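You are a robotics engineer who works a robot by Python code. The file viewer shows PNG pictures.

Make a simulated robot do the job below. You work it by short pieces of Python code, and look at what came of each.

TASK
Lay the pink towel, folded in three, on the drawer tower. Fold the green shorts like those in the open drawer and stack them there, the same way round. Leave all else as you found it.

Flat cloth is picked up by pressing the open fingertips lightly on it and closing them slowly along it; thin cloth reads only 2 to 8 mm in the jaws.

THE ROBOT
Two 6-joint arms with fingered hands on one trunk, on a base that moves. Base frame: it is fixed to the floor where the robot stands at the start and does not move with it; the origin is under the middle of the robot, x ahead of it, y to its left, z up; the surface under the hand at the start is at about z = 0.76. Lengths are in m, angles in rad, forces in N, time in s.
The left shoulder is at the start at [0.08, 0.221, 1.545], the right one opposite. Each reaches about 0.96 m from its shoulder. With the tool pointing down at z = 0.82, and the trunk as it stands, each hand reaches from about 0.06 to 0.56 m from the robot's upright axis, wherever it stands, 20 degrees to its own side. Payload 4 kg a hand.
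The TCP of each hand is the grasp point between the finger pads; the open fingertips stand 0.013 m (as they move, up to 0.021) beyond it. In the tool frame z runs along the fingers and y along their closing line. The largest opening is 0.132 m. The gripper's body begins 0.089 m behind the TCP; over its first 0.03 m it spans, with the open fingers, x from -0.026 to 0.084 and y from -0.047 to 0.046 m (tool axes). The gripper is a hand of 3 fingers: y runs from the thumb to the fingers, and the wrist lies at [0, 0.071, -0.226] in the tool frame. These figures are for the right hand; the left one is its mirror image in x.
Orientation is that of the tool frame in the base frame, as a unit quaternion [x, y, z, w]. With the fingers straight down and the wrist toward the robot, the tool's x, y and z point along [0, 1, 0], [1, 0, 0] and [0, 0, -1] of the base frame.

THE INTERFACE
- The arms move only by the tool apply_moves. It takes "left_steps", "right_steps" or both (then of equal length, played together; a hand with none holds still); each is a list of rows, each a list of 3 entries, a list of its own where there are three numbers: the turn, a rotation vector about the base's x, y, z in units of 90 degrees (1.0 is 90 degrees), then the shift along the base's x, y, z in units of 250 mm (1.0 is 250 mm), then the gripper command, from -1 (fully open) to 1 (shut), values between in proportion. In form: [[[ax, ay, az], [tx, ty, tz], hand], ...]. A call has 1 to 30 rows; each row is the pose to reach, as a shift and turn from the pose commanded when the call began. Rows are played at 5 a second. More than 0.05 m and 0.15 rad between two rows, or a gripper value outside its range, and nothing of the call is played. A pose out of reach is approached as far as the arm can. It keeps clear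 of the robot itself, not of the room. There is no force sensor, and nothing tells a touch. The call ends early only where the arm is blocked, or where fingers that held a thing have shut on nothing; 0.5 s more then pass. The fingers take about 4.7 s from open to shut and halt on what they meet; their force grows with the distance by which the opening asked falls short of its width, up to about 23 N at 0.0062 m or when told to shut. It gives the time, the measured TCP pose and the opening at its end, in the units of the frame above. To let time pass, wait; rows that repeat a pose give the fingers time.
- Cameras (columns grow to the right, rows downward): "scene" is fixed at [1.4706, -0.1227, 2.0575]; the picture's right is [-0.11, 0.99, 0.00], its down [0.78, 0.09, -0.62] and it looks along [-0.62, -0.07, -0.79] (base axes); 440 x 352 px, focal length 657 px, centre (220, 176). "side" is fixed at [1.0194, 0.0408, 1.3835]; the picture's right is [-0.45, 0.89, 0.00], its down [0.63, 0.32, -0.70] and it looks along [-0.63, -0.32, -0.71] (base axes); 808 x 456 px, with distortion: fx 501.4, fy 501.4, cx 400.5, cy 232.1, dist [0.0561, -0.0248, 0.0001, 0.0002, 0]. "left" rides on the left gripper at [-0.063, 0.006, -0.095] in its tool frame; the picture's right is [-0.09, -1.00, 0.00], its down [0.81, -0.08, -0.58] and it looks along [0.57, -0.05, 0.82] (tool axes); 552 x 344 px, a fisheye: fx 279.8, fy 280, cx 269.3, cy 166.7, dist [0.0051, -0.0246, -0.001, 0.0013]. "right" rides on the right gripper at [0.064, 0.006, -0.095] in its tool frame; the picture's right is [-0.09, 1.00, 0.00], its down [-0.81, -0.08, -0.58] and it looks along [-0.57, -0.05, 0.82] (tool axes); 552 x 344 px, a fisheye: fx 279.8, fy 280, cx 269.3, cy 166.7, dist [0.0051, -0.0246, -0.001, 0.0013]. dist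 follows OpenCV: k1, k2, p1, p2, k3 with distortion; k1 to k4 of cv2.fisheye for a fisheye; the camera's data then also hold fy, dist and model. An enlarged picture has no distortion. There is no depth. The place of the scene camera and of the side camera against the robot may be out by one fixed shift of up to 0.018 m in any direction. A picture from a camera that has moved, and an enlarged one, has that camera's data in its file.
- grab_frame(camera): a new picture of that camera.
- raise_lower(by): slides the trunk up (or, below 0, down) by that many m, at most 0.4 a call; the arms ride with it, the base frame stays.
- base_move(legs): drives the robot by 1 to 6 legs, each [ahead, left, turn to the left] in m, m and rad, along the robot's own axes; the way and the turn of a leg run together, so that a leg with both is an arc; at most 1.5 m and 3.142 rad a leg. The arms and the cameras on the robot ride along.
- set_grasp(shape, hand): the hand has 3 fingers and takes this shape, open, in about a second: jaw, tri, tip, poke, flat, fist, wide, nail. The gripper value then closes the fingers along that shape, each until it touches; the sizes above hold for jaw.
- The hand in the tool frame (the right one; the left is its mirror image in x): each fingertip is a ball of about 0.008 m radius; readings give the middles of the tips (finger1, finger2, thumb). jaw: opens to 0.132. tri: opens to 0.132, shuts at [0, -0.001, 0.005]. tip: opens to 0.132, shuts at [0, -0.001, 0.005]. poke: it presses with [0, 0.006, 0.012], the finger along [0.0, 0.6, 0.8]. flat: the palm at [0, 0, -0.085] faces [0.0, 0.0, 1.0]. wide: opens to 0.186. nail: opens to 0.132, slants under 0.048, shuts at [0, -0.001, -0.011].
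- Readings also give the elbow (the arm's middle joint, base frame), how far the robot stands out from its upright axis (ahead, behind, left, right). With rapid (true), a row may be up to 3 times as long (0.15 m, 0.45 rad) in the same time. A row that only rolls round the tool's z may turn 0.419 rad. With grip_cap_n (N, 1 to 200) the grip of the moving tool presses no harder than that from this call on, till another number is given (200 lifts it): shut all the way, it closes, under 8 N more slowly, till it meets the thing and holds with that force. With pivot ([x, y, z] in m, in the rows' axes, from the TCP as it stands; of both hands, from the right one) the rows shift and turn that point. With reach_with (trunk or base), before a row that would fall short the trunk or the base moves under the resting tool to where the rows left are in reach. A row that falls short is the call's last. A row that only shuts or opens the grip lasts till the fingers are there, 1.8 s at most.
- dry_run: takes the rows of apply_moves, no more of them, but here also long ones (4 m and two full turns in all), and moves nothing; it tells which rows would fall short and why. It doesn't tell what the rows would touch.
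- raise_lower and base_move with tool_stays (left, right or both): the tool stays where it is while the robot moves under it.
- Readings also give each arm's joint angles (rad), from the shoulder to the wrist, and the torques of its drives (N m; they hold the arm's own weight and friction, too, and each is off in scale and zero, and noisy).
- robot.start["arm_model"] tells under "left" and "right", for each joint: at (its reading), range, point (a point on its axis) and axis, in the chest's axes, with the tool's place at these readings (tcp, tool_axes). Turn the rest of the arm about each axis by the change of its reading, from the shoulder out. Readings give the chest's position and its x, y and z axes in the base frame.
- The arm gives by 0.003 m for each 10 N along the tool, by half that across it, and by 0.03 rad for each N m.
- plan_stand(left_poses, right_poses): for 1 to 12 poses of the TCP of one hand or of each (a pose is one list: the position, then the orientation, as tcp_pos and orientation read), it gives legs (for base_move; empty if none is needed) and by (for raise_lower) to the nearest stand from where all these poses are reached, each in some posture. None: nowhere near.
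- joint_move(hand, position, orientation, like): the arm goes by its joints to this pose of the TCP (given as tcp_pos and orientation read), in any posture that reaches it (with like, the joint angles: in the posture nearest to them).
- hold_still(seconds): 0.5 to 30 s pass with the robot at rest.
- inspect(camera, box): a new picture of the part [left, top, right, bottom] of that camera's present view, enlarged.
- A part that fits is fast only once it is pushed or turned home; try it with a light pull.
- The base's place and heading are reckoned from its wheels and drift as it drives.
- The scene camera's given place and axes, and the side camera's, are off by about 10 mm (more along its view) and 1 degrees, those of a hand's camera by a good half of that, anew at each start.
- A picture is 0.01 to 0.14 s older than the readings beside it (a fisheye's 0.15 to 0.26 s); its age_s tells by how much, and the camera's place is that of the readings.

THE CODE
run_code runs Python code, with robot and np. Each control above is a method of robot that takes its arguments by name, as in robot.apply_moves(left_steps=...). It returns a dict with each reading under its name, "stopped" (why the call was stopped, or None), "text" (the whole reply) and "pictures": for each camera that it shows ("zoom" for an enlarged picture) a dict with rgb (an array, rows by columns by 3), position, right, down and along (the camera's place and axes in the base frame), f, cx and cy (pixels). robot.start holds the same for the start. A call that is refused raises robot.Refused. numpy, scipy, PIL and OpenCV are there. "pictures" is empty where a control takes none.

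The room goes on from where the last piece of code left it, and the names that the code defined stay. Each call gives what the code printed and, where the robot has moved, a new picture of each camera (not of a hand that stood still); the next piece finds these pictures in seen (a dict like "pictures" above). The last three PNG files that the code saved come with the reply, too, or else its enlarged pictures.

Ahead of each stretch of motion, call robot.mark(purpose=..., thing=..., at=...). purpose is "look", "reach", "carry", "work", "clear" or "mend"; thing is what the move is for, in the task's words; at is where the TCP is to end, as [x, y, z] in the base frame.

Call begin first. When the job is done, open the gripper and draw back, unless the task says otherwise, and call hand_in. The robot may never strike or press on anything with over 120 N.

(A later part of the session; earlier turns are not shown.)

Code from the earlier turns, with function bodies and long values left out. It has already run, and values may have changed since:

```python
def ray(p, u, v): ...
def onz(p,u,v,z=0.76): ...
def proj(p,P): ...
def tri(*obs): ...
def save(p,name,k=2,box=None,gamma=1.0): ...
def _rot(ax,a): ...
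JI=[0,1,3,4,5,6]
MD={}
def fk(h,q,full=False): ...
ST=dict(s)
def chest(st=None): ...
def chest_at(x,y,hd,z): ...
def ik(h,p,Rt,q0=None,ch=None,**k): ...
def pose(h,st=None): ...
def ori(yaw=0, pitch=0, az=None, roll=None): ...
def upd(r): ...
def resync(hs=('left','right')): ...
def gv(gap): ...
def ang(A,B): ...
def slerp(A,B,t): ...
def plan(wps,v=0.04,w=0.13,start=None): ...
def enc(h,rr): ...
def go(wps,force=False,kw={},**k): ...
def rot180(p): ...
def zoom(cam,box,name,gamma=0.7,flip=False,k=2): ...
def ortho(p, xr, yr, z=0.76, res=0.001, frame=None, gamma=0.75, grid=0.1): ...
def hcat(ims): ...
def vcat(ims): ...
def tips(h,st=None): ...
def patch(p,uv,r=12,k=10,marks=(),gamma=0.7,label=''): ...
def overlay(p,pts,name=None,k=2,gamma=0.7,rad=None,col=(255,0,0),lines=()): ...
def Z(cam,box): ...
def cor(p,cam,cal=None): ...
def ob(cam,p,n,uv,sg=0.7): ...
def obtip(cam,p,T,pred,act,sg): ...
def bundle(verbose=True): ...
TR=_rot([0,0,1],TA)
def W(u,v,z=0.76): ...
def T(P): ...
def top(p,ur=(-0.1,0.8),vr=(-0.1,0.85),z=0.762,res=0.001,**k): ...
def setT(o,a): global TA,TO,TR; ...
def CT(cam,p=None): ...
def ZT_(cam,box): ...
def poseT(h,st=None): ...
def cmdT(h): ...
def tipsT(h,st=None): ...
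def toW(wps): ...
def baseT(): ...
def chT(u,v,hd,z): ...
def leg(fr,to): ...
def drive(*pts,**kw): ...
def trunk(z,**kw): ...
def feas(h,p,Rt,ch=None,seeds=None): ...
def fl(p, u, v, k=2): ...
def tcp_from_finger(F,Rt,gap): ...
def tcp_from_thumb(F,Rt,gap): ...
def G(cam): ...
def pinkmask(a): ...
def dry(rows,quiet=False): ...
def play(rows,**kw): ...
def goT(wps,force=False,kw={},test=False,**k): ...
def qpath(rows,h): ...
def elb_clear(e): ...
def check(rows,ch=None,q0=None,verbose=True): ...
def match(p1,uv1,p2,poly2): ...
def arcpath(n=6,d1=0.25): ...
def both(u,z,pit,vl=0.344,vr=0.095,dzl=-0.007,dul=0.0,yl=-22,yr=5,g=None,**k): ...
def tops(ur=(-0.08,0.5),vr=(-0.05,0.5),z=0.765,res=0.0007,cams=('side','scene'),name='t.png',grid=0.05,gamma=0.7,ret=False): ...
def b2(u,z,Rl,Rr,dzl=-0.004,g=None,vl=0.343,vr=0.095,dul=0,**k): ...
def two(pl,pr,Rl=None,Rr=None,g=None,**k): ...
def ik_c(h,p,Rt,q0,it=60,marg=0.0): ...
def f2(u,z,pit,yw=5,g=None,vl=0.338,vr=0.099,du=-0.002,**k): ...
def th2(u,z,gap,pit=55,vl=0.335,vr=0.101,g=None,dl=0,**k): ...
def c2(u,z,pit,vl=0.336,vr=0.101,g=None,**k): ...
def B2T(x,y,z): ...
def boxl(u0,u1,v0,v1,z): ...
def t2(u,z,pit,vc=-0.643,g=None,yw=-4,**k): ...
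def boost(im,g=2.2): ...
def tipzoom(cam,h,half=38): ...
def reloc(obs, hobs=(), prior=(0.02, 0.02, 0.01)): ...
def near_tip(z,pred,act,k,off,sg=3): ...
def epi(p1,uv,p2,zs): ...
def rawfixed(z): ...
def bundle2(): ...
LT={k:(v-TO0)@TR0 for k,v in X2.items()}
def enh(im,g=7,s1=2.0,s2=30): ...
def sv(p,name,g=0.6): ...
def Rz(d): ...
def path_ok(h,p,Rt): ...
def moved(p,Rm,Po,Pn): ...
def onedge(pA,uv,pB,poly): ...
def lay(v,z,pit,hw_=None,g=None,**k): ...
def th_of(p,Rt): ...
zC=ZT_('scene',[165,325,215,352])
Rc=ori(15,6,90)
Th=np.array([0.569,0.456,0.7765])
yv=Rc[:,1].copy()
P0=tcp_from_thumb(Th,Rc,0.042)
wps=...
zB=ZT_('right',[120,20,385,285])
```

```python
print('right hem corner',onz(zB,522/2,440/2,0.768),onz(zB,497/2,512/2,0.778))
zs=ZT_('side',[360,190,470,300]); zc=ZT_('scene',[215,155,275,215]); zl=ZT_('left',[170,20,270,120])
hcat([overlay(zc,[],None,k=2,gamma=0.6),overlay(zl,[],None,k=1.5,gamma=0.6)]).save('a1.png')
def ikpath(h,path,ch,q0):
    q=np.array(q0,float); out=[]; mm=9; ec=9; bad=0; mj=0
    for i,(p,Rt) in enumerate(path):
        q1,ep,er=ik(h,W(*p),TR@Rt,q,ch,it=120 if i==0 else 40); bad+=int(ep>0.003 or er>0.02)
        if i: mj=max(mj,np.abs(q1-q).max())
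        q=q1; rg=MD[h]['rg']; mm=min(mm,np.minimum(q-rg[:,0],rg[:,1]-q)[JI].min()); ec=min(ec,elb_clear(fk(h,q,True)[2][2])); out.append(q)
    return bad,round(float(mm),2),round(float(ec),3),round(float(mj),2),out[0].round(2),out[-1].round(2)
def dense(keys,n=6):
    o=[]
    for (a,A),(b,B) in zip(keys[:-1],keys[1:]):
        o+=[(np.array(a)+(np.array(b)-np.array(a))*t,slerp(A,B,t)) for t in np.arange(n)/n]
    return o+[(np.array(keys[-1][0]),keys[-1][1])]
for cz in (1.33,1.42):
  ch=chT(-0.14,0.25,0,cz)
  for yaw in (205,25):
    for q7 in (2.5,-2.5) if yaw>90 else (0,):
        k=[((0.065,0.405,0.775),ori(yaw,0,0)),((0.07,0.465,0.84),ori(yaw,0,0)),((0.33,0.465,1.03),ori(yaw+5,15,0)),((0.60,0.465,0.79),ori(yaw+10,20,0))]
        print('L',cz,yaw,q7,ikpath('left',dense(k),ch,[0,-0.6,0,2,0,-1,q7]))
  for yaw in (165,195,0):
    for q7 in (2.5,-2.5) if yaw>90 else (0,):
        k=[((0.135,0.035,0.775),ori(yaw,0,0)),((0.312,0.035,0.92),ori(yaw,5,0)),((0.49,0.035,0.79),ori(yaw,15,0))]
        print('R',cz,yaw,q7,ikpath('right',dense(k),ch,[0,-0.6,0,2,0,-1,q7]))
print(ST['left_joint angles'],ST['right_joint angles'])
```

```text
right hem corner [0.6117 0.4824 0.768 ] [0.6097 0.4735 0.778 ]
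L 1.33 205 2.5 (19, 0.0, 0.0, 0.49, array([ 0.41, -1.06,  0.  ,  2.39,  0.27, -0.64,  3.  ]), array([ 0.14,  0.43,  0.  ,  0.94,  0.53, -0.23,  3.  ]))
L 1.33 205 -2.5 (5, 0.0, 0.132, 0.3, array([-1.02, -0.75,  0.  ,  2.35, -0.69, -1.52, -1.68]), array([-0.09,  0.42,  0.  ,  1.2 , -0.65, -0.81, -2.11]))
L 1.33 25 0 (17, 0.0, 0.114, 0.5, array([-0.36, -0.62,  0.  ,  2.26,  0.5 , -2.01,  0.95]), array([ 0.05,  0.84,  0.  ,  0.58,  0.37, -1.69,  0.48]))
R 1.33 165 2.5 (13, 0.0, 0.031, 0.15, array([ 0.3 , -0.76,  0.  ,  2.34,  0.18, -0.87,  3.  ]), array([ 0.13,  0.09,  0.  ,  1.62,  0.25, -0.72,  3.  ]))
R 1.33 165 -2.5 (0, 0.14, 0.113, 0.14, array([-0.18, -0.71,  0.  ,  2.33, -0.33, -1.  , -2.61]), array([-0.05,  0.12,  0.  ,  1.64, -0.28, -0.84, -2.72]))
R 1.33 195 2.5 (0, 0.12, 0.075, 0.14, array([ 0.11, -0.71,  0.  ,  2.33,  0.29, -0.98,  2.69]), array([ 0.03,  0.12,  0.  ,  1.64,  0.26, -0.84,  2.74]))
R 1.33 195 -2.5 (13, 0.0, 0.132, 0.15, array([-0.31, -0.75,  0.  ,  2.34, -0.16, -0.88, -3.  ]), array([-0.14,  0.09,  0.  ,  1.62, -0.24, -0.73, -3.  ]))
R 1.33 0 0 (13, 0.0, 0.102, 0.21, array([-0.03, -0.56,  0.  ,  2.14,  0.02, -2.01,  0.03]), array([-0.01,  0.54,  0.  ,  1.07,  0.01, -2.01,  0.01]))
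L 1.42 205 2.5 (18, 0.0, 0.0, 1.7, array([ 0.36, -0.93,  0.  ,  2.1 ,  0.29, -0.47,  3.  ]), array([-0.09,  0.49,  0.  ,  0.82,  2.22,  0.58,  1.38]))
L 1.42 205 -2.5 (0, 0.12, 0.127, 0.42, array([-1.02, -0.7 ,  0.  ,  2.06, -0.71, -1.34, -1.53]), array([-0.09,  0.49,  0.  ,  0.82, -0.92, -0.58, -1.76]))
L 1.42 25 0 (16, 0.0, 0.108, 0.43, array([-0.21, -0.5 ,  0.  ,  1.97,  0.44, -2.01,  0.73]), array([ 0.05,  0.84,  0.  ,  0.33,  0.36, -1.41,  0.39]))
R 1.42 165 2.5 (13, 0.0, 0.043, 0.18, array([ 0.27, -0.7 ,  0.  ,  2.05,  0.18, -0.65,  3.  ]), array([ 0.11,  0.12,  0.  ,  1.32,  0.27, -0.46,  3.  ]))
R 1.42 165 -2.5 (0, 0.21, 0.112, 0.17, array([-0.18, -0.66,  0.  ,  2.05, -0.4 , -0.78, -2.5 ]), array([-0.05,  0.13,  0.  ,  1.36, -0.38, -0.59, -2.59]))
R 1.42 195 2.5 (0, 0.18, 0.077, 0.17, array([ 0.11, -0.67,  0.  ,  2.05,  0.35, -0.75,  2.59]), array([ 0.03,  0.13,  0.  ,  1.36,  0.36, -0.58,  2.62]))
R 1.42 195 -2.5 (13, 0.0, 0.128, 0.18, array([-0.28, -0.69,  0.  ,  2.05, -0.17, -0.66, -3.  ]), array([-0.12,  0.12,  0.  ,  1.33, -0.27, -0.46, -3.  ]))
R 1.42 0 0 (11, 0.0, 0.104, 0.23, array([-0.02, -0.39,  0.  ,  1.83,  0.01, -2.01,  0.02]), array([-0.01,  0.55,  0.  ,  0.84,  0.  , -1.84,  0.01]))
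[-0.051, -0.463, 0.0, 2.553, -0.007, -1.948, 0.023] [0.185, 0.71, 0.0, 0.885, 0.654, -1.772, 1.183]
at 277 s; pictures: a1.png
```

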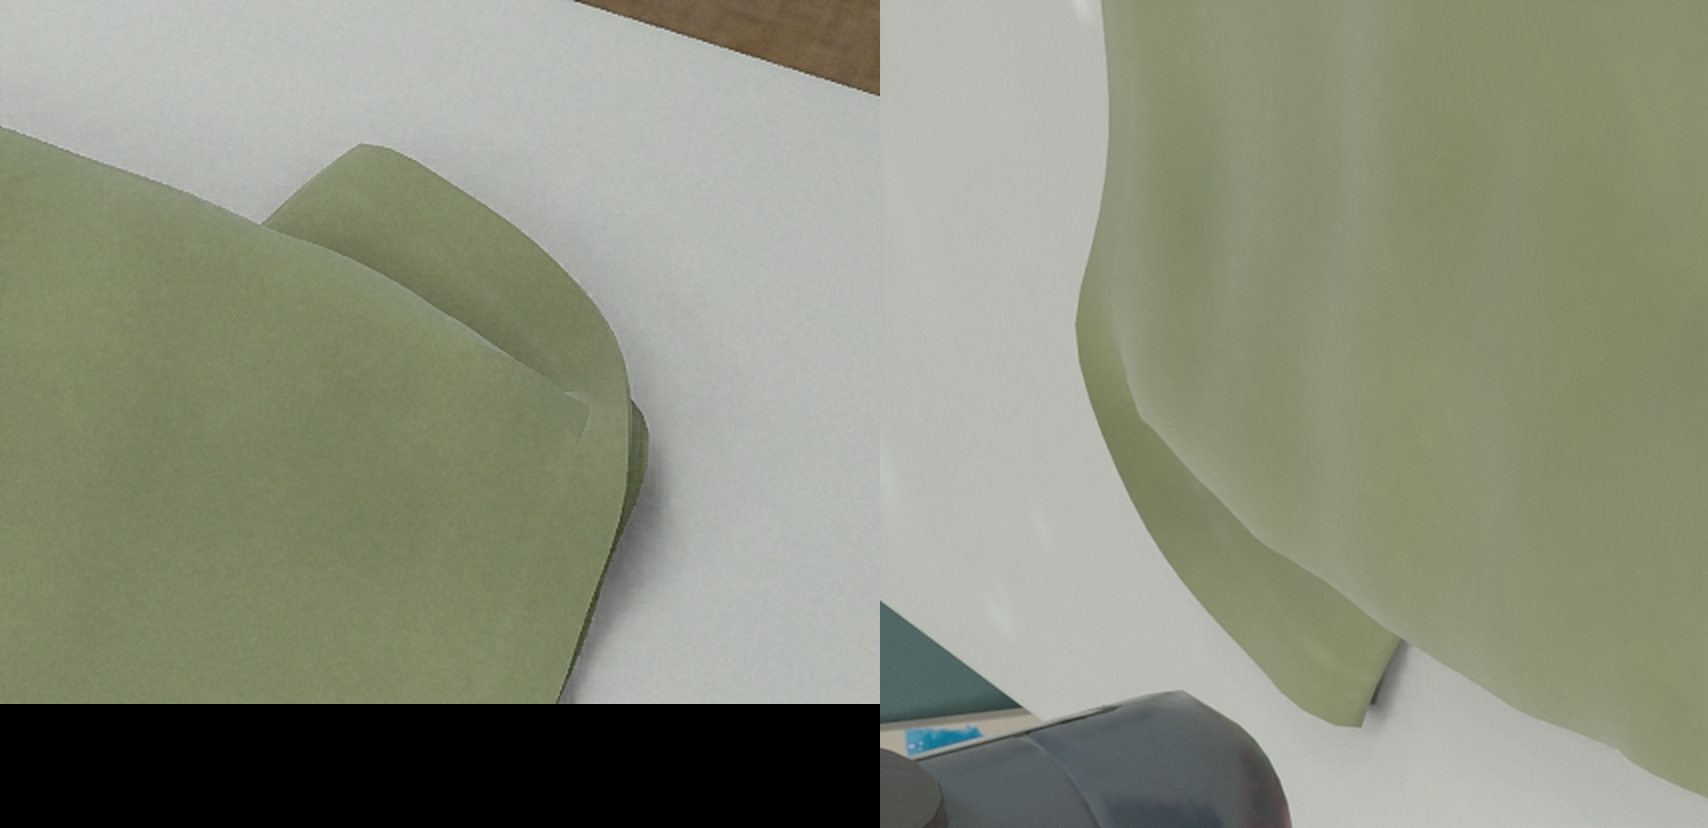

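```python
for bs in [(-0.17,0.24,0),(-0.2,0.24,0),(-0.19,0.2,0),(-0.19,0.24,-8)]:
 for cz in (1.33,1.38):
  ch=chT(*bs,cz)
  k=[((0.065,0.405,0.775),ori(210,0,0)),((0.07,0.465,0.84),ori(205,0,0)),((0.33,0.465,1.03),ori(205,10,0)),((0.61,0.465,0.785),ori(210,15,0))]
  print('L',bs,cz,ikpath('left',dense(k),ch,[0,-0.6,0,2,0,-1,-2.5]))
  k=[((0.135,0.035,0.775),ori(195,0,0)),((0.312,0.035,0.92),ori(195,5,0)),((0.51,0.035,0.785),ori(195,10,0))]
  print('R',bs,cz,ikpath('right',dense(k),ch,[0,-0.6,0,2,0,-1,2.5]))
print(ST.get('stands out'), [k for k in ST.keys()])
```

```text
L (-0.17, 0.24, 0) 1.33 (3, 0.0, 0.125, 0.38, array([-0.78, -0.7 ,  0.  ,  2.33, -0.67, -1.45, -1.81]), array([-0.06,  0.6 ,  0.  ,  0.91, -0.58, -0.73, -2.23]))
R (-0.17, 0.24, 0) 1.33 (0, 0.09, 0.094, 0.18, array([ 0.03, -0.62,  0.  ,  2.29,  0.22, -1.01,  2.8 ]), array([ 0.01,  0.31,  0.  ,  1.4 ,  0.23, -0.87,  2.79]))
L (-0.17, 0.24, 0) 1.38 (0, 0.09, 0.119, 0.5, array([-0.78, -0.68,  0.  ,  2.17, -0.69, -1.34, -1.73]), array([-0.06,  0.66,  0.  ,  0.65, -0.74, -0.57, -2.03]))
R (-0.17, 0.24, 0) 1.38 (0, 0.12, 0.094, 0.2, array([ 0.03, -0.61,  0.  ,  2.14,  0.24, -0.87,  2.76]), array([ 0.01,  0.31,  0.  ,  1.25,  0.26, -0.73,  2.73]))
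L (-0.2, 0.24, 0) 1.33 (0, 0.03, 0.12, 0.49, array([-0.65, -0.63,  0.  ,  2.3 , -0.64, -1.4 , -1.95]), array([-0.05,  0.74,  0.  ,  0.66, -0.66, -0.63, -2.14]))
R (-0.2, 0.24, 0) 1.33 (0, 0.09, 0.095, 0.19, array([ 0.02, -0.53,  0.  ,  2.25,  0.21, -1.05,  2.82]), array([ 0.01,  0.39,  0.  ,  1.27,  0.24, -0.83,  2.77]))
L (-0.2, 0.24, 0) 1.38 (1, 0.14, 0.12, 0.65, array([-0.65, -0.62,  0.  ,  2.15, -0.66, -1.29, -1.86]), array([-0.05,  0.84,  0.  ,  0.33, -0.94, -0.46, -1.8 ]))
R (-0.2, 0.24, 0) 1.38 (0, 0.12, 0.095, 0.22, array([ 0.02, -0.53,  0.  ,  2.1 ,  0.23, -0.91,  2.78]), array([ 0.01,  0.41,  0.  ,  1.1 ,  0.28, -0.68,  2.72]))
L (-0.19, 0.2, 0) 1.33 (0, 0.0, 0.079, 0.44, array([-0.44, -0.72,  0.  ,  2.33, -0.59, -1.23, -2.09]), array([ 0.01,  0.69,  0.  ,  0.76, -0.56, -0.64, -2.27]))
R (-0.19, 0.2, 0) 1.33 (2, 0.0, 0.117, 0.19, array([-0.15, -0.55,  0.  ,  2.26,  0.1 , -1.01,  3.  ]), array([-0.07,  0.37,  0.  ,  1.31,  0.16, -0.83,  2.88]))
L (-0.19, 0.2, 0) 1.38 (0, 0.12, 0.078, 0.71, array([-0.44, -0.7 ,  0.  ,  2.18, -0.62, -1.12, -2.01]), array([ 0.01,  0.83,  0.  ,  0.33, -0.88, -0.42, -1.9 ]))
R (-0.19, 0.2, 0) 1.38 (1, 0.0, 0.117, 0.21, array([-0.17, -0.55,  0.  ,  2.11,  0.1 , -0.87,  3.  ]), array([-0.07,  0.38,  0.  ,  1.15,  0.18, -0.68,  2.84]))
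L (-0.19, 0.24, -8) 1.33 (3, 0.0, 0.097, 0.36, array([-0.62, -0.75,  0.  ,  2.35, -0.67, -1.41, -1.81]), array([ 0.11,  0.56,  0.  ,  0.99, -0.54, -0.74, -2.29]))
R (-0.19, 0.24, -8) 1.33 (0, 0.07, 0.119, 0.21, array([-0.16, -0.47,  0.  ,  2.21,  0.18, -1.07,  2.87]), array([-0.15,  0.46,  0.  ,  1.17,  0.23, -0.79,  2.78]))
L (-0.19, 0.24, -8) 1.38 (0, 0.07, 0.094, 0.45, array([-0.62, -0.73,  0.  ,  2.19, -0.69, -1.31, -1.72]), array([ 0.11,  0.61,  0.  ,  0.75, -0.68, -0.59, -2.12]))
R (-0.19, 0.24, -8) 1.38 (0, 0.1, 0.119, 0.25, array([-0.16, -0.47,  0.  ,  2.07,  0.19, -0.93,  2.84]), array([-0.15,  0.48,  0.  ,  0.99,  0.28, -0.63,  2.72]))
[0.77, 0.29, 0.3, 0.39] ['stopped', 'text', 'time', 'left_tcp_pos', 'left_orientation', 'left_finger_gap', 'left_shape', 'left_fingertips', 'left_joint angles', 'left_joint torques', 'left_elbow', 'right_tcp_pos', 'right_orientation', 'right_finger_gap', 'right_shape', 'right_fingertips', 'right_joint angles', 'right_joint torques', 'right_elbow', 'trunk travel left (down, up)', 'robot x, y, heading', 'stands out', 'chest position', 'chest axes', 'pictures', 'arm_model', "left joints allow a turn about the tool's z of", "right joints allow a turn about the tool's z of", 'right hand out of reach, approached as far as the arm can', 'cut short']
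at 277 s; pictures: none, as the robot has not moved
```

```python
robot.mark(purpose='reach',thing='green shorts',at=W(0.065,0.405,0.775).tolist())
wps=[{'right':((0.53,0.37,0.88),ori(-15,12,90),gv(0.035)),'left':((0.18,0.15,0.89),ori(30,25,90),gv(0.035)),'n':9},
     {'right':((0.49,0.16,0.87),ori(-68,10,90),gv(0.04)),'left':((0.20,0.10,0.87),ori(-55,8,90),gv(0.03)),'n':11}]
r=goT(wps)
if r and not r.get('bad'):
    print(ST['stands out'],T(ST['left_elbow']),T(ST['right_elbow']))
```

```text
left 21 rows; bad [(1, 0.005, 0.02), (2, 0.009, 0.04), (3, 0.012, 0.06), (4, 0.015, 0.07)] 11 maxjump 0.11 margin 0.0 elbow 0.114 q [-0.53 -0.51  0.    2.49 -0.68 -1.5  -2.12]
right 21 rows; bad [(20, 0.011, 0.04)] 1 maxjump 0.14 margin 0.0 elbow 0.13 q [-0.28 -0.43  0.    2.42  0.06 -1.13  3.  ]
DRY: left hand would fall short: row 2, 3, 4, 5, 6, 7, 8, 9, 10, 11, 12 (row 2: joint 3, 5 at its end (1 is at the shoulder); short by 0.002 m and 0.07 rad; another posture of the arm reaches the last pose; with reach_with the robot looks for a place from which the rows are in reach) / right hand would fall short: row 21 (row 21: joint 6 at its end (1 is at the shoulder); short by 0.015 m and 0.07 rad; the last pose is in reach with the trunk moved by 0.25 m; with reach_with the robot looks for a place from which the rows are in reach)
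not played
at 277 s; pictures: scene, side
```

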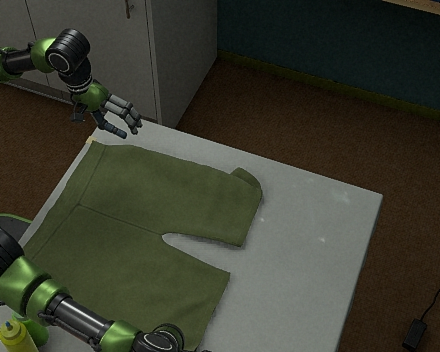

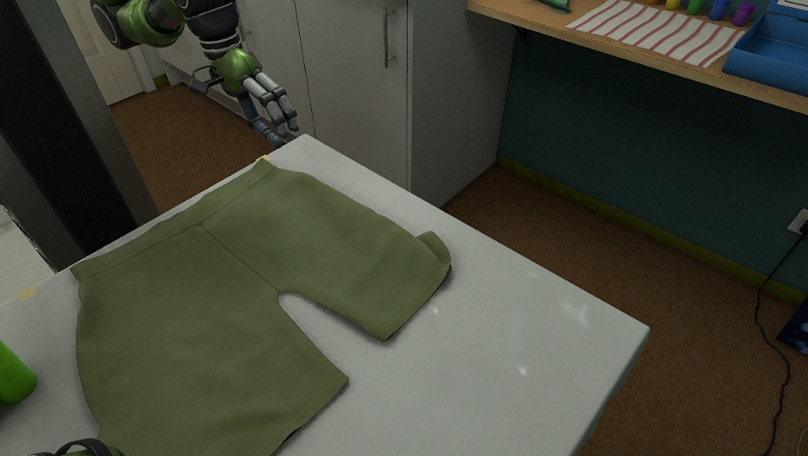

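```python
wps=[{'right':((0.53,0.37,0.86),ori(-12,12,90),gv(0.035)),'left':((0.18,0.16,0.85),ori(35,36,90),gv(0.035)),'n':8},
     {'right':((0.49,0.16,0.845),ori(-55,10,90),gv(0.04)),'left':((0.20,0.10,0.835),ori(-55,8,90),gv(0.03)),'n':12}]
r=goT(wps)
if r and not r.get('bad'):
    trunk(1.37)
    print(ST['stands out'],T(ST['left_elbow']),T(ST['right_elbow']))
```

```text
left 21 rows; bad [] 0 maxjump 0.12 margin 0.03 elbow 0.116 q [-0.53 -0.53  0.    2.4  -0.69 -1.41 -2.05]
right 21 rows; bad [] 0 maxjump 0.15 margin 0.21 elbow 0.125 q [-0.29 -0.43  0.    2.36  0.17 -1.1   2.79]
left [0.2    0.0994 0.8351] err [-0.     -0.0006  0.0001] 0.004 gap 0.0304 t 281.6 tips(tool) [[-0.0128, 0.0232, 0.0047], [0.0122, 0.0234, 0.0054], [0.0004, -0.0237, 0.0043]]
right [0.4894 0.1598 0.8452] err [-0.0006 -0.0002  0.0002] 0.005 gap 0.0389 t 281.6 tips(tool) [[0.0117, 0.0279, 0.0061], [-0.0123, 0.0281, 0.0065], [-0.0003, -0.0287, 0.0039]]
chest [0.6081, -0.8784, 1.3696] None
[0.43, 0.29, 0.38, 0.32] [ 0.0766 -0.2861  1.03  ] [ 0.636  -0.2524  1.014 ]
at 283 s; pictures: scene, right, left, side
```

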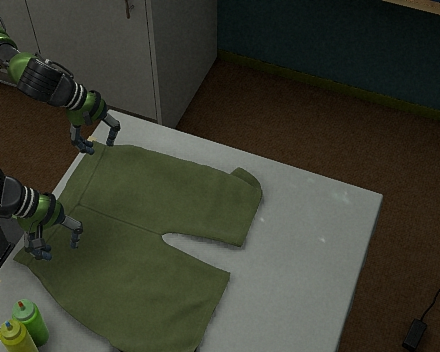

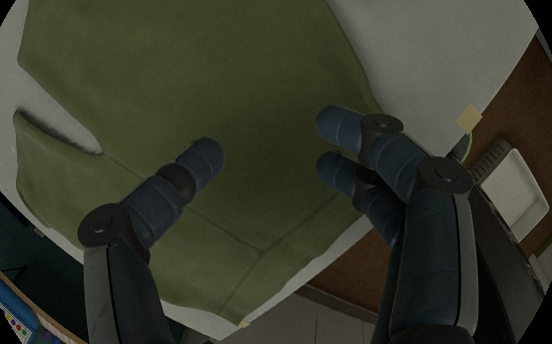

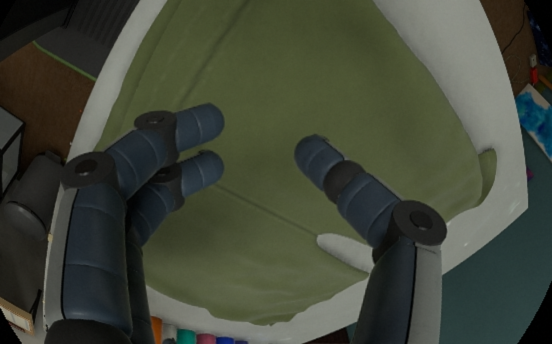

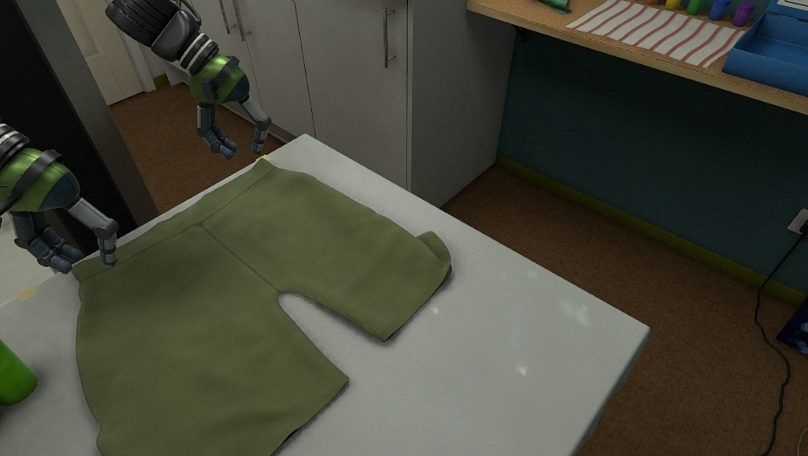

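```python
def arcpts(fr,to,n=20):
    x,y,th=leg(fr,to); a=np.radians(fr[2]); out=[]
    for t in np.linspace(0,1,n):
        T_=th*t; V=np.eye(2)*t if abs(th)<1e-4 else np.array([[np.sin(T_),-(1-np.cos(T_))],[1-np.cos(T_),np.sin(T_)]])/th
        d=V@[x,y]; d=np.array([[np.cos(a),-np.sin(a)],[np.sin(a),np.cos(a)]])@d; out.append([fr[0]+d[0],fr[1]+d[1],fr[2]+np.degrees(T_)])
    return np.array(out)
route=[baseT(),(0.08,-0.255,55),(-0.175,0.24,0)]
for mid in [[(0.08,-0.255,55)],[(0.04,-0.235,50)],[(0.10,-0.26,60),(-0.12,-0.06,25)]]:
    route=[baseT()]+mid+[(-0.175,0.24,0)]
    P=np.vstack([arcpts(a,b) for a,b in zip(route[:-1],route[1:])])
    print(mid,'leg',np.hypot(P[:,0]-0.19,P[:,1]-0.09).min().round(3),'min u at v<0.1',P[P[:,1]<0.1,0].min().round(3),'min v',P[:,1].min().round(3))
```

```text
[(0.08, -0.255, 55)] leg 0.323 min u at v<0.1 -0.157 min v -0.264
[(0.04, -0.235, 50)] leg 0.327 min u at v<0.1 -0.16 min v -0.258
[(0.1, -0.26, 60), (-0.12, -0.06, 25)] leg 0.341 min u at v<0.1 -0.165 min v -0.264
at 283 s; pictures: none, as the robot has not moved
```

```python
r=drive((0.10,-0.26,60),(-0.12,-0.06,25),(-0.175,0.24,0))
print(poseT('left')[0],poseT('right')[0])
print(LT)
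```

```text
base [-0.1691  0.248  -1.7702] stopped None t 288.7
[0.1567 0.4102 0.8752] [0.2022 0.1185 0.886 ]
{'K1': array([0.2966, 0.4161, 0.7682]), 'K2': array([0.269 , 0.5184, 0.7724]), 'NL': array([-0.0019,  0.7573,  0.7582]), 'NR': array([-0.0007, -0.0007,  0.7596]), 'bk': array([ 0.3505, -1.2865,  0.1406]), 'g': array([0.6394, 0.1648, 0.9109]), 'pk': array([1.3166, 0.3317, 0.9134]), 's1': array([0.1814, 0.505 , 0.76  ]), 's2': array([0.1812, 0.6561, 0.7596]), 'so': array([1.5441, 0.2602, 0.9424]), 't1': array([0.1164, 0.0081, 0.7604]), 't2': array([0.5666, 0.0094, 0.7598]), 'te': array([0.7999, 0.3644, 0.9371])}
at 289 s; pictures: scene, right, left, side
```

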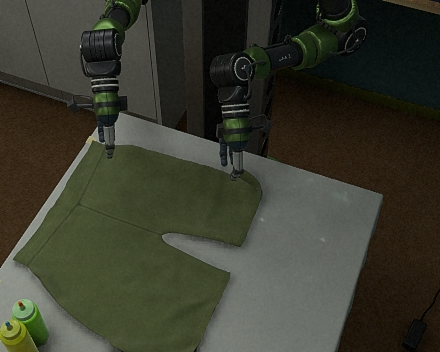

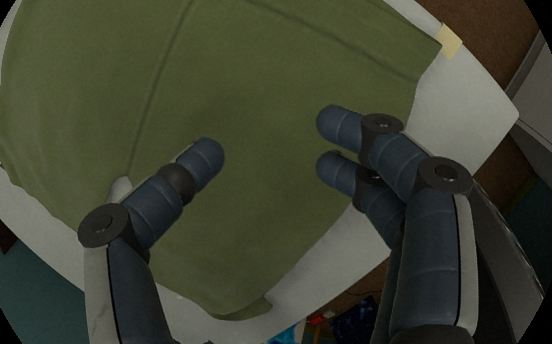

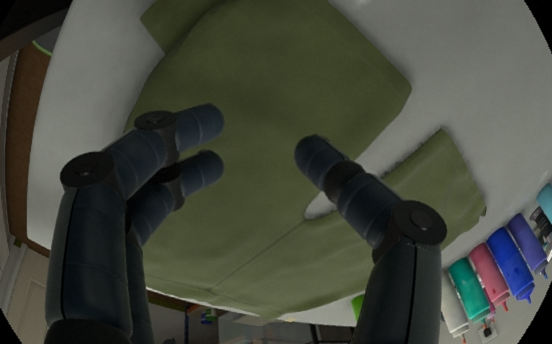

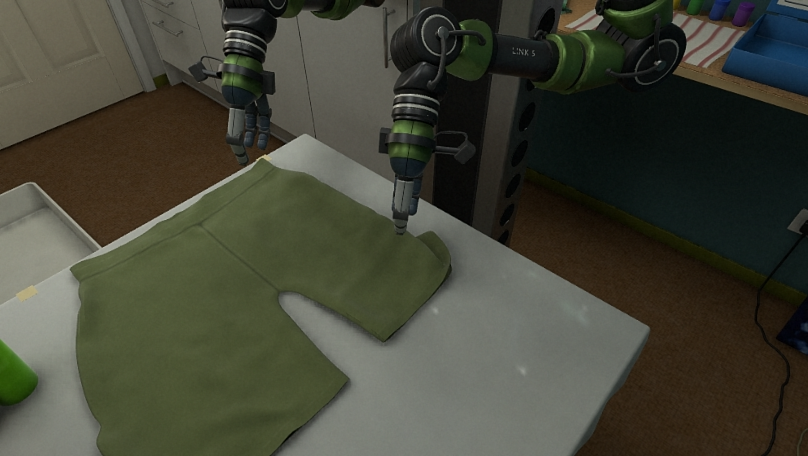

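```python
gs=G('side'); gc=G('scene')
Tp=np.vstack([tipsT('left'),tipsT('right')])
zz=[tipzoom('side','left'),tipzoom('side','right'),tipzoom('scene','left',20),tipzoom('scene','right',20)]
hcat([overlay(z_,Tp,None,k=1.0,gamma=0.6,rad=0.008) for z_ in zz[:2]]).save('a1.png')
hcat([overlay(z_,Tp,None,k=1.8,gamma=0.6,rad=0.008) for z_ in zz[2:]]).save('a2.png')
gl,gr=G('left'),G('right')
hcat([ortho(gl,(-0.03,0.66),(-0.03,0.55),0.765,0.0008,grid=0.05),ortho(gr,(-0.03,0.66),(-0.03,0.55),0.765,0.0008,grid=0.05)]).save('a3.png')
```

```text
at 289 s; pictures: a1.png, a2.png, a3.png
```

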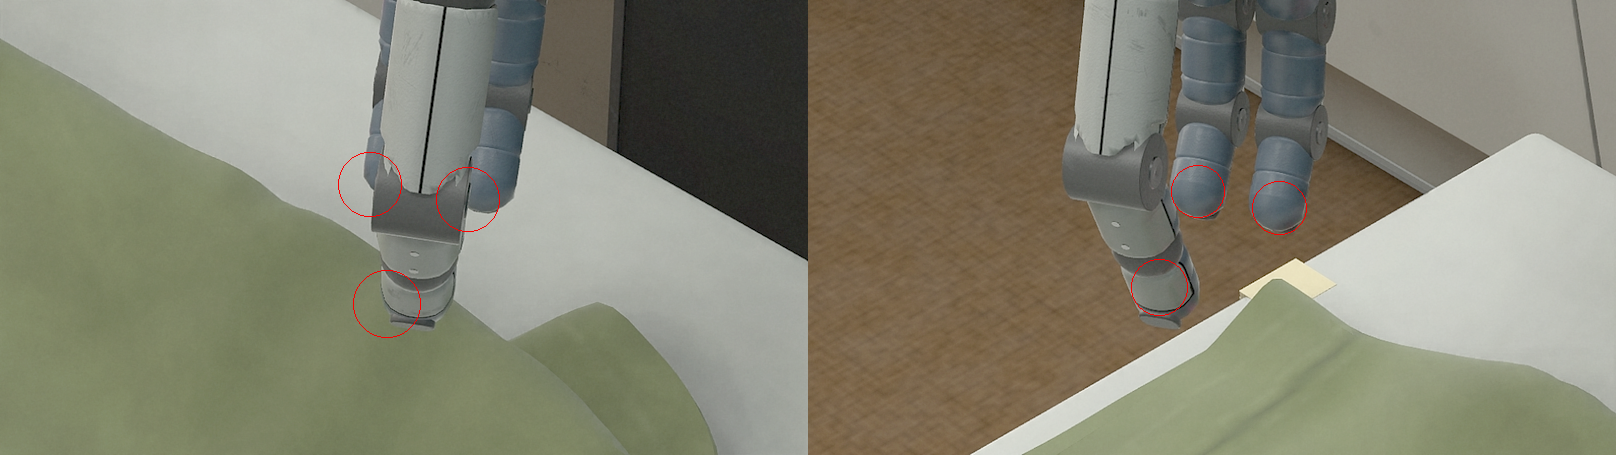

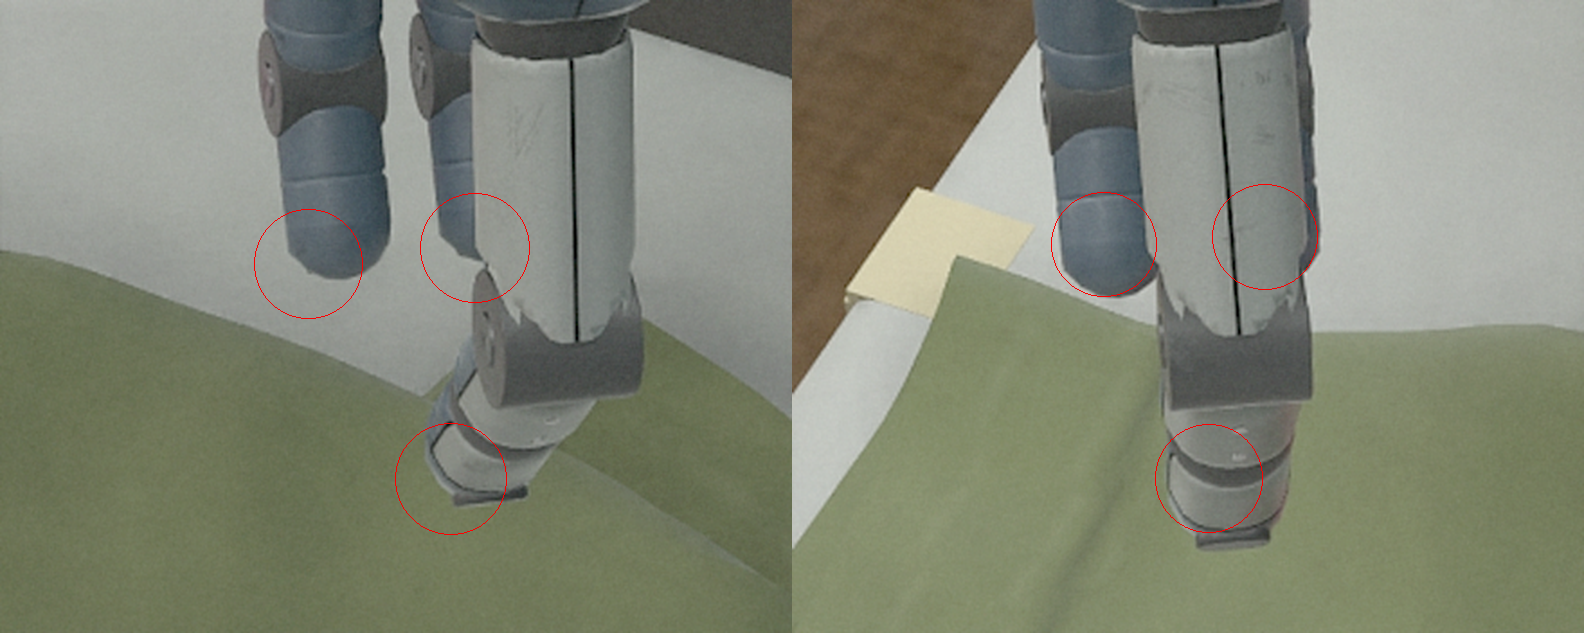

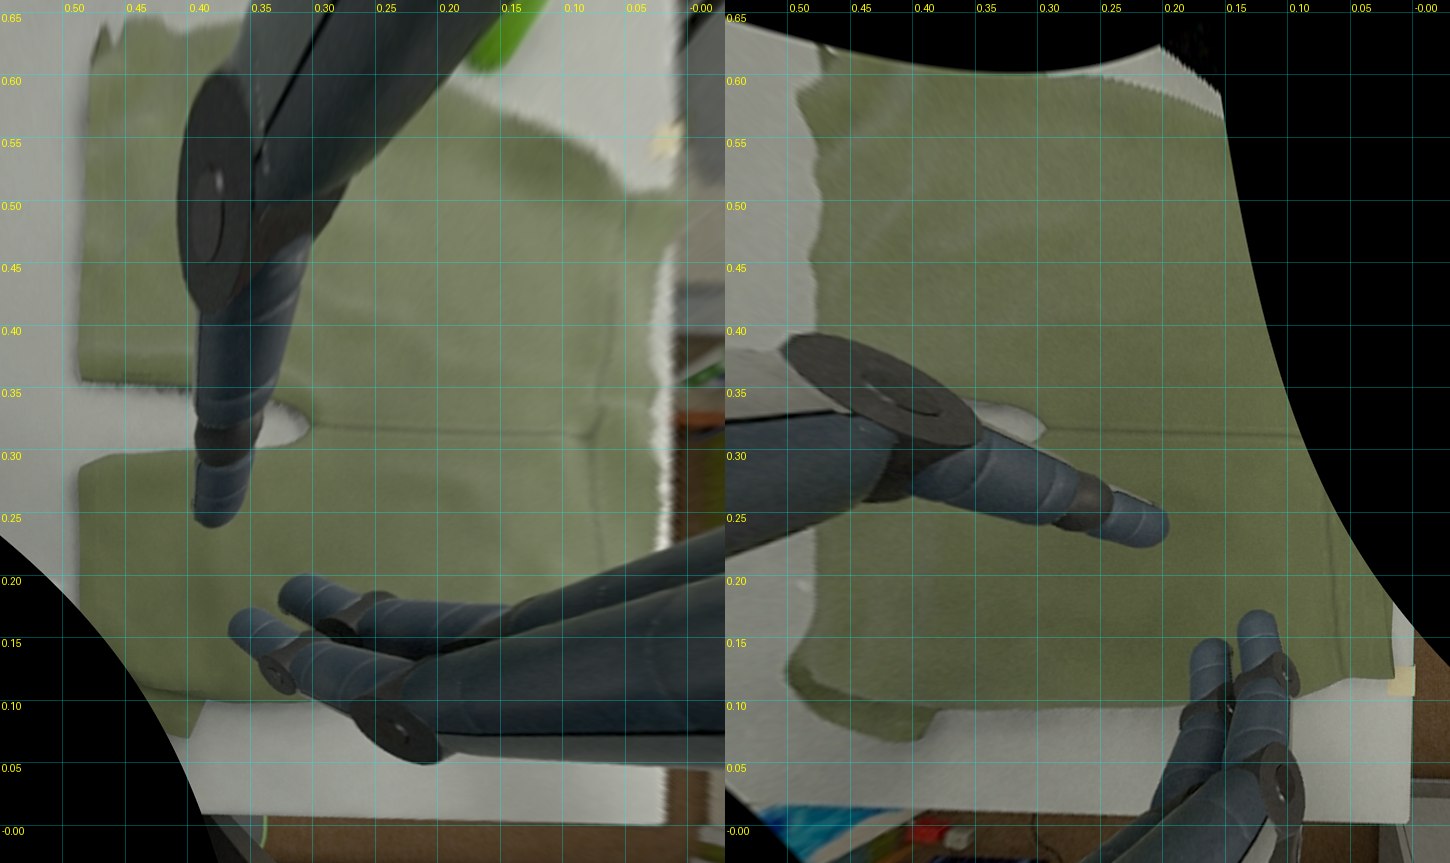

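```python
obs=[near_tip(zz[0],(469,199),(485,181),1.0,np.array([0,0])),near_tip(zz[1],(1199,192),(1199,189),1.0,np.array([808,0])),near_tip(zz[1],(1279,208),(1279,204),1.0,np.array([808,0])),
     near_tip(zz[2],(308,264),(337,226),1.8,np.array([0,0])),near_tip(zz[3],(1104,244),(1109,243),1.8,np.array([792,0]))]
reloc(obs)
gl,gr=G('left'),G('right')
zl=ZT_('left',[110,0,250,110]); zr=ZT_('right',[370,0,490,120]); zs=ZT_('side',[360,190,470,300]); zs2=ZT_('side',[225,135,305,200])
hcat([overlay(zl,[],None,k=1.5,gamma=0.6),overlay(zr,[],None,k=1.5,gamma=0.6)]).save('a1.png')
hcat([overlay(zs,[],None,k=1,gamma=0.6),overlay(zs2,[],None,k=1,gamma=0.6)]).save('a2.png')
hcat([ortho(gl,(-0.03,0.36),(-0.03,0.55),0.765,0.0008,grid=0.05),ortho(gr,(-0.03,0.36),(-0.03,0.55),0.765,0.0008,grid=0.05)]).save('a3.png')
```

```text
shift [-0.0041 -0.0078  0.0233] rms 1.078422074597188 base [-0.1731  0.2402 -0.4369]
at 289 s; pictures: a1.png, a2.png, a3.png
```

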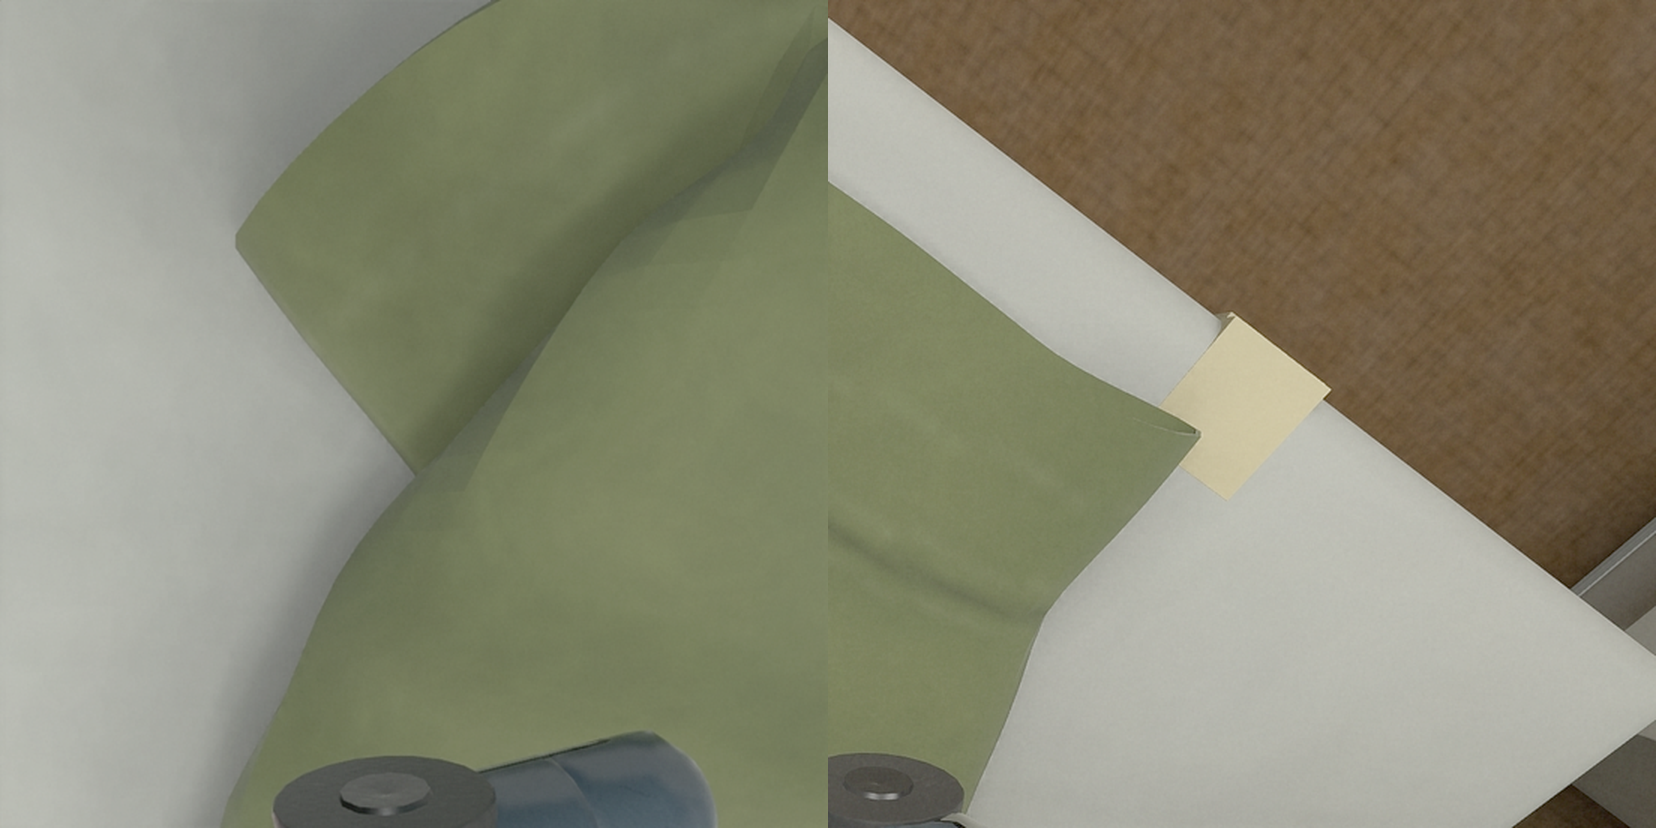

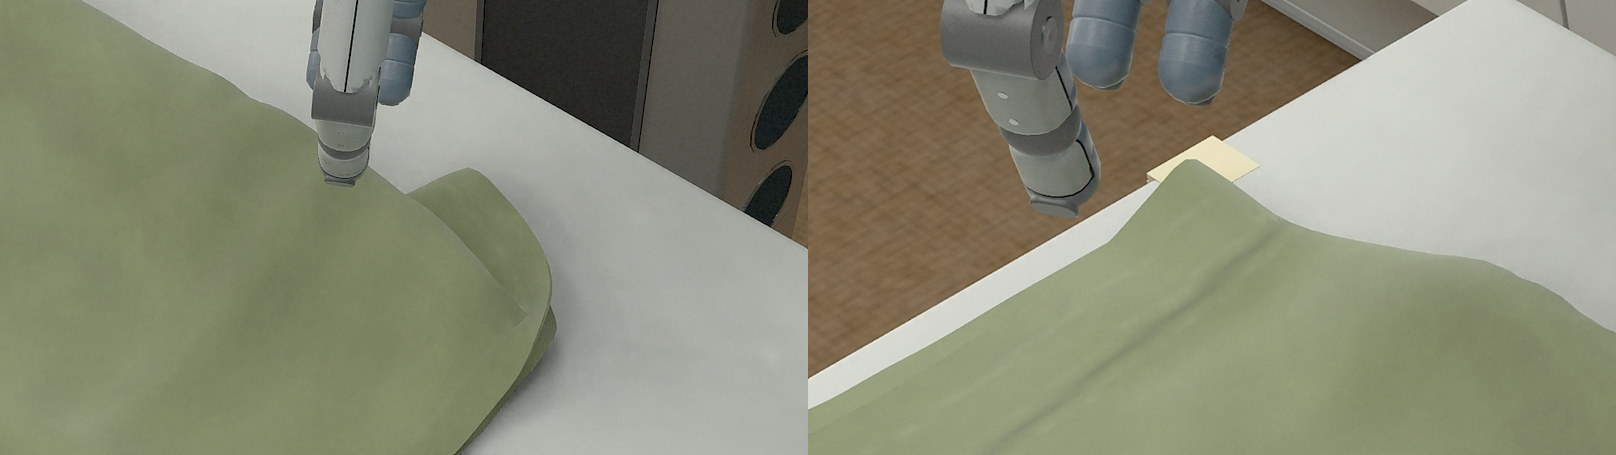

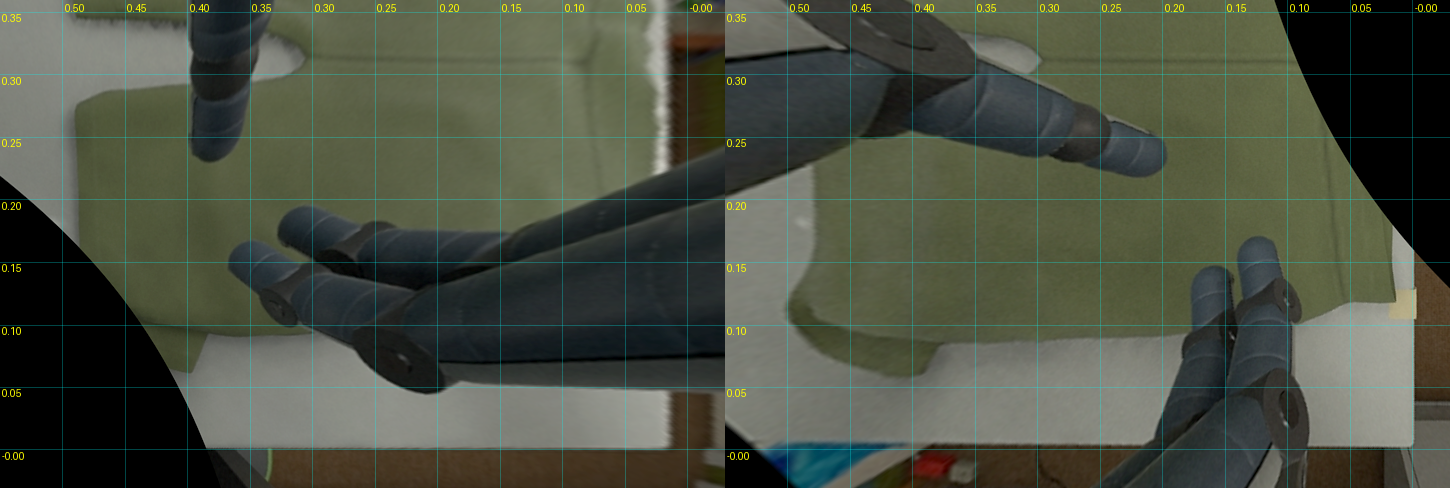

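```python
H2,r=tri((zl,236/1.5,240/1.5),(zs,468,168)); print('hem tip',H2,r)
hem=[(468,168),(490,182),(520,215),(542,250),(551,285),(549,310)]; hem=[(2*a,2*b) for a,b in hem]
for uv in [(300,160),(380,85),(480,8)]: print('hem',onedge(zl,(uv[0]/1.5*2,uv[1]/1.5*2),zs,hem))
rid=[(2*a,2*b) for a,b in [(300,120),(370,165),(405,193),(450,228),(490,275),(525,315)]]
for uv in [(415,475),(520,370),(620,240),(740,150)]: print('ridge',onedge(zl,(uv[0]/1.5*2,uv[1]/1.5*2),zs,rid))
print('seam edge',onedge(zl,(340/1.5*2,380/1.5*2),zs,[(2*468,2*168),(2*405,2*193)]))
W2,r=tri((zr,(1199-828)/1.5,435/1.5),(zs2,1192-808,160)); print('W2',W2,r)
print(tri((zr,(1046-828)/1.5,612/1.5),(zs2,1282-808,220)))
```

```text
hem tip [0.064  0.4005 0.7742] [0.0001, 0.0001]
hem (array([0.0676, 0.4148, 0.7782]), 0.0001)
hem (array([0.0723, 0.4278, 0.7793]), 0.0002)
hem (array([0.0779, 0.4419, 0.779 ]), 0.0)
ridge (array([0.0947, 0.3886, 0.7783]), 0.0002)
ridge (array([0.0997, 0.4112, 0.7815]), 0.0002)
ridge (array([0.1025, 0.4319, 0.7777]), 0.0001)
ridge (array([0.1092, 0.4498, 0.7793]), 0.0)
seam edge (array([0.0807, 0.3914, 0.7707]), 0.0)
W2 [0.1224 0.0153 0.7723] [0.001, 0.001]
(array([0.12  , 0.0518, 0.7678]), [0.001, 0.001])
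at 289 s; pictures: none, as the robot has not moved
```

```python
def tp(th_xy,Rt,gap,zf=0.7695):
    # TCP with the thumb over th_xy and the fingers' middles at height zf
    p=tcp_from_thumb([th_xy[0],th_xy[1],0.77],Rt,gap); f=p+Rt@np.array([0,gap/2+0.008,0.005]); p[2]+=zf-f[2]; return p
RL=ori(192,8,12); RR=ori(194,8,14); tl=(0.088,0.418); tr=(0.146,0.041); g0=0.03
def both(gap,dz=0,**k): return two(tp(tl,RL,gap)+[0,0,dz],tp(tr,RR,gap)+[0,0,dz],RL,RR,gv(gap),**k)
down=[both(g0,0.035,v=0.03),both(g0,0,v=0.012)]
close=[both(0.0,n=7),both(0.0,n=1)]
cu=0.312
def foldk(ul,zl,ur,zr,pit,vl=0.464,vr=0.041,yl=195,**k): return two((ul,vl,zl),(ur,vr,zr),ori(yl,pit,0),ori(194,pit*0.8,0),None,**k)
fold=[foldk(0.075,0.82,0.145,0.805,8,vl=0.45),foldk(0.13,0.92,0.19,0.865,8),foldk(0.24,1.0,0.265,0.91,10),foldk(0.325,1.025,0.32,0.92,12),foldk(0.46,0.915,0.405,0.855,14),foldk(0.60,0.79,0.485,0.785,15)]
goT(down+close+fold,test=True);
```

```text
left 38 rows; bad [(20, 0.009, 0.0), (21, 0.011, 0.01), (22, 0.01, 0.01), (23, 0.005, 0.01)] 4 maxjump 0.28 margin 0.0 elbow 0.115 q [-0.03  0.59  0.    0.82 -0.4  -0.51 -2.57]
right 38 rows; bad [] 0 maxjump 0.11 margin 0.09 elbow 0.081 q [-0.01  0.24  0.    1.37  0.23 -0.73  2.78]
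DRY: left hand would fall short: row 17, 18, 19, 20, 21 (row 17: joint 3 at its end (1 is at the shoulder); short by 0.021 m and 0.0 rad; another posture of the arm reaches the last pose; with reach_with the robot looks for a place from which the rows are in reach)
at 289 s; pictures: scene, side
```

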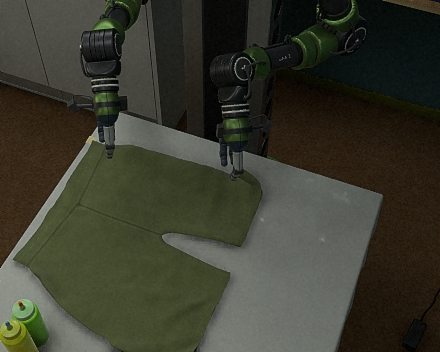

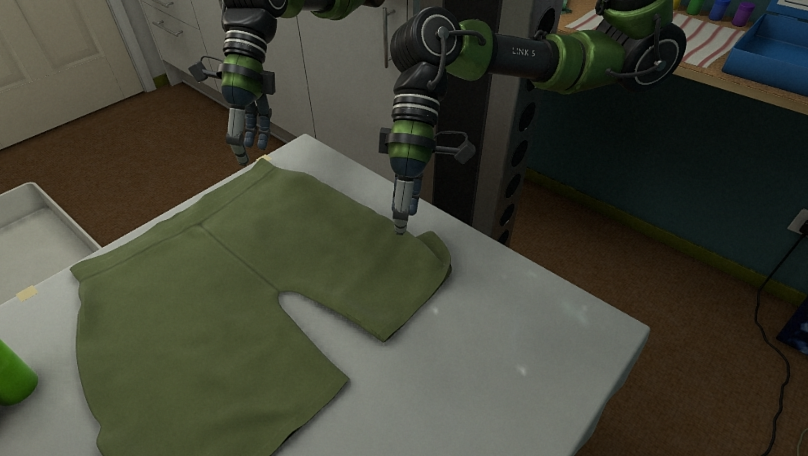

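```python
robot.mark(purpose='reach',thing='green shorts',at=W(*tp(tl,RL,g0)).tolist())
goT(down)
print(tipsT('left'),tipsT('right'))
zl=ZT_('left',[150,20,370,240]); zr=ZT_('right',[165,20,385,240])
hcat([overlay(zl,[],None,k=1.6,gamma=0.6),overlay(zr,[],None,k=1.6,gamma=0.6)]).save('a1.png')
```

```text
left 8 rows; bad [] 0 maxjump 0.1 margin 0.17 elbow 0.199 q [-0.85 -0.79  0.    2.21 -0.82 -1.1  -1.82]
right 8 rows; bad [] 0 maxjump 0.11 margin 0.18 elbow 0.081 q [ 0.08 -0.7   0.    2.18  0.38 -0.71  2.62]
left [0.064  0.4117 0.7786] err [-0.0003 -0.0012  0.0009] 0.006 gap 0.0304 t 291.7 tips(tool) [[-0.0128, 0.0232, 0.0047], [0.0122, 0.0234, 0.0054], [0.0004, -0.0237, 0.0043]]
right [0.1223 0.0331 0.7773] err [-0.0002 -0.002  -0.0004] 0.003 gap 0.029 t 291.7 tips(tool) [[0.0115, 0.0223, 0.0062], [-0.0114, 0.0238, 0.005], [-0.0003, -0.0243, 0.0044]]
[[0.0395 0.4196 0.7707]
 [0.0446 0.3952 0.7698]
 [0.0876 0.4163 0.7778]] [[0.1045 0.0169 0.768 ]
 [0.0974 0.0387 0.769 ]
 [0.1462 0.0394 0.7764]]
at 292 s; pictures: scene, right, left, side, a1.png
```

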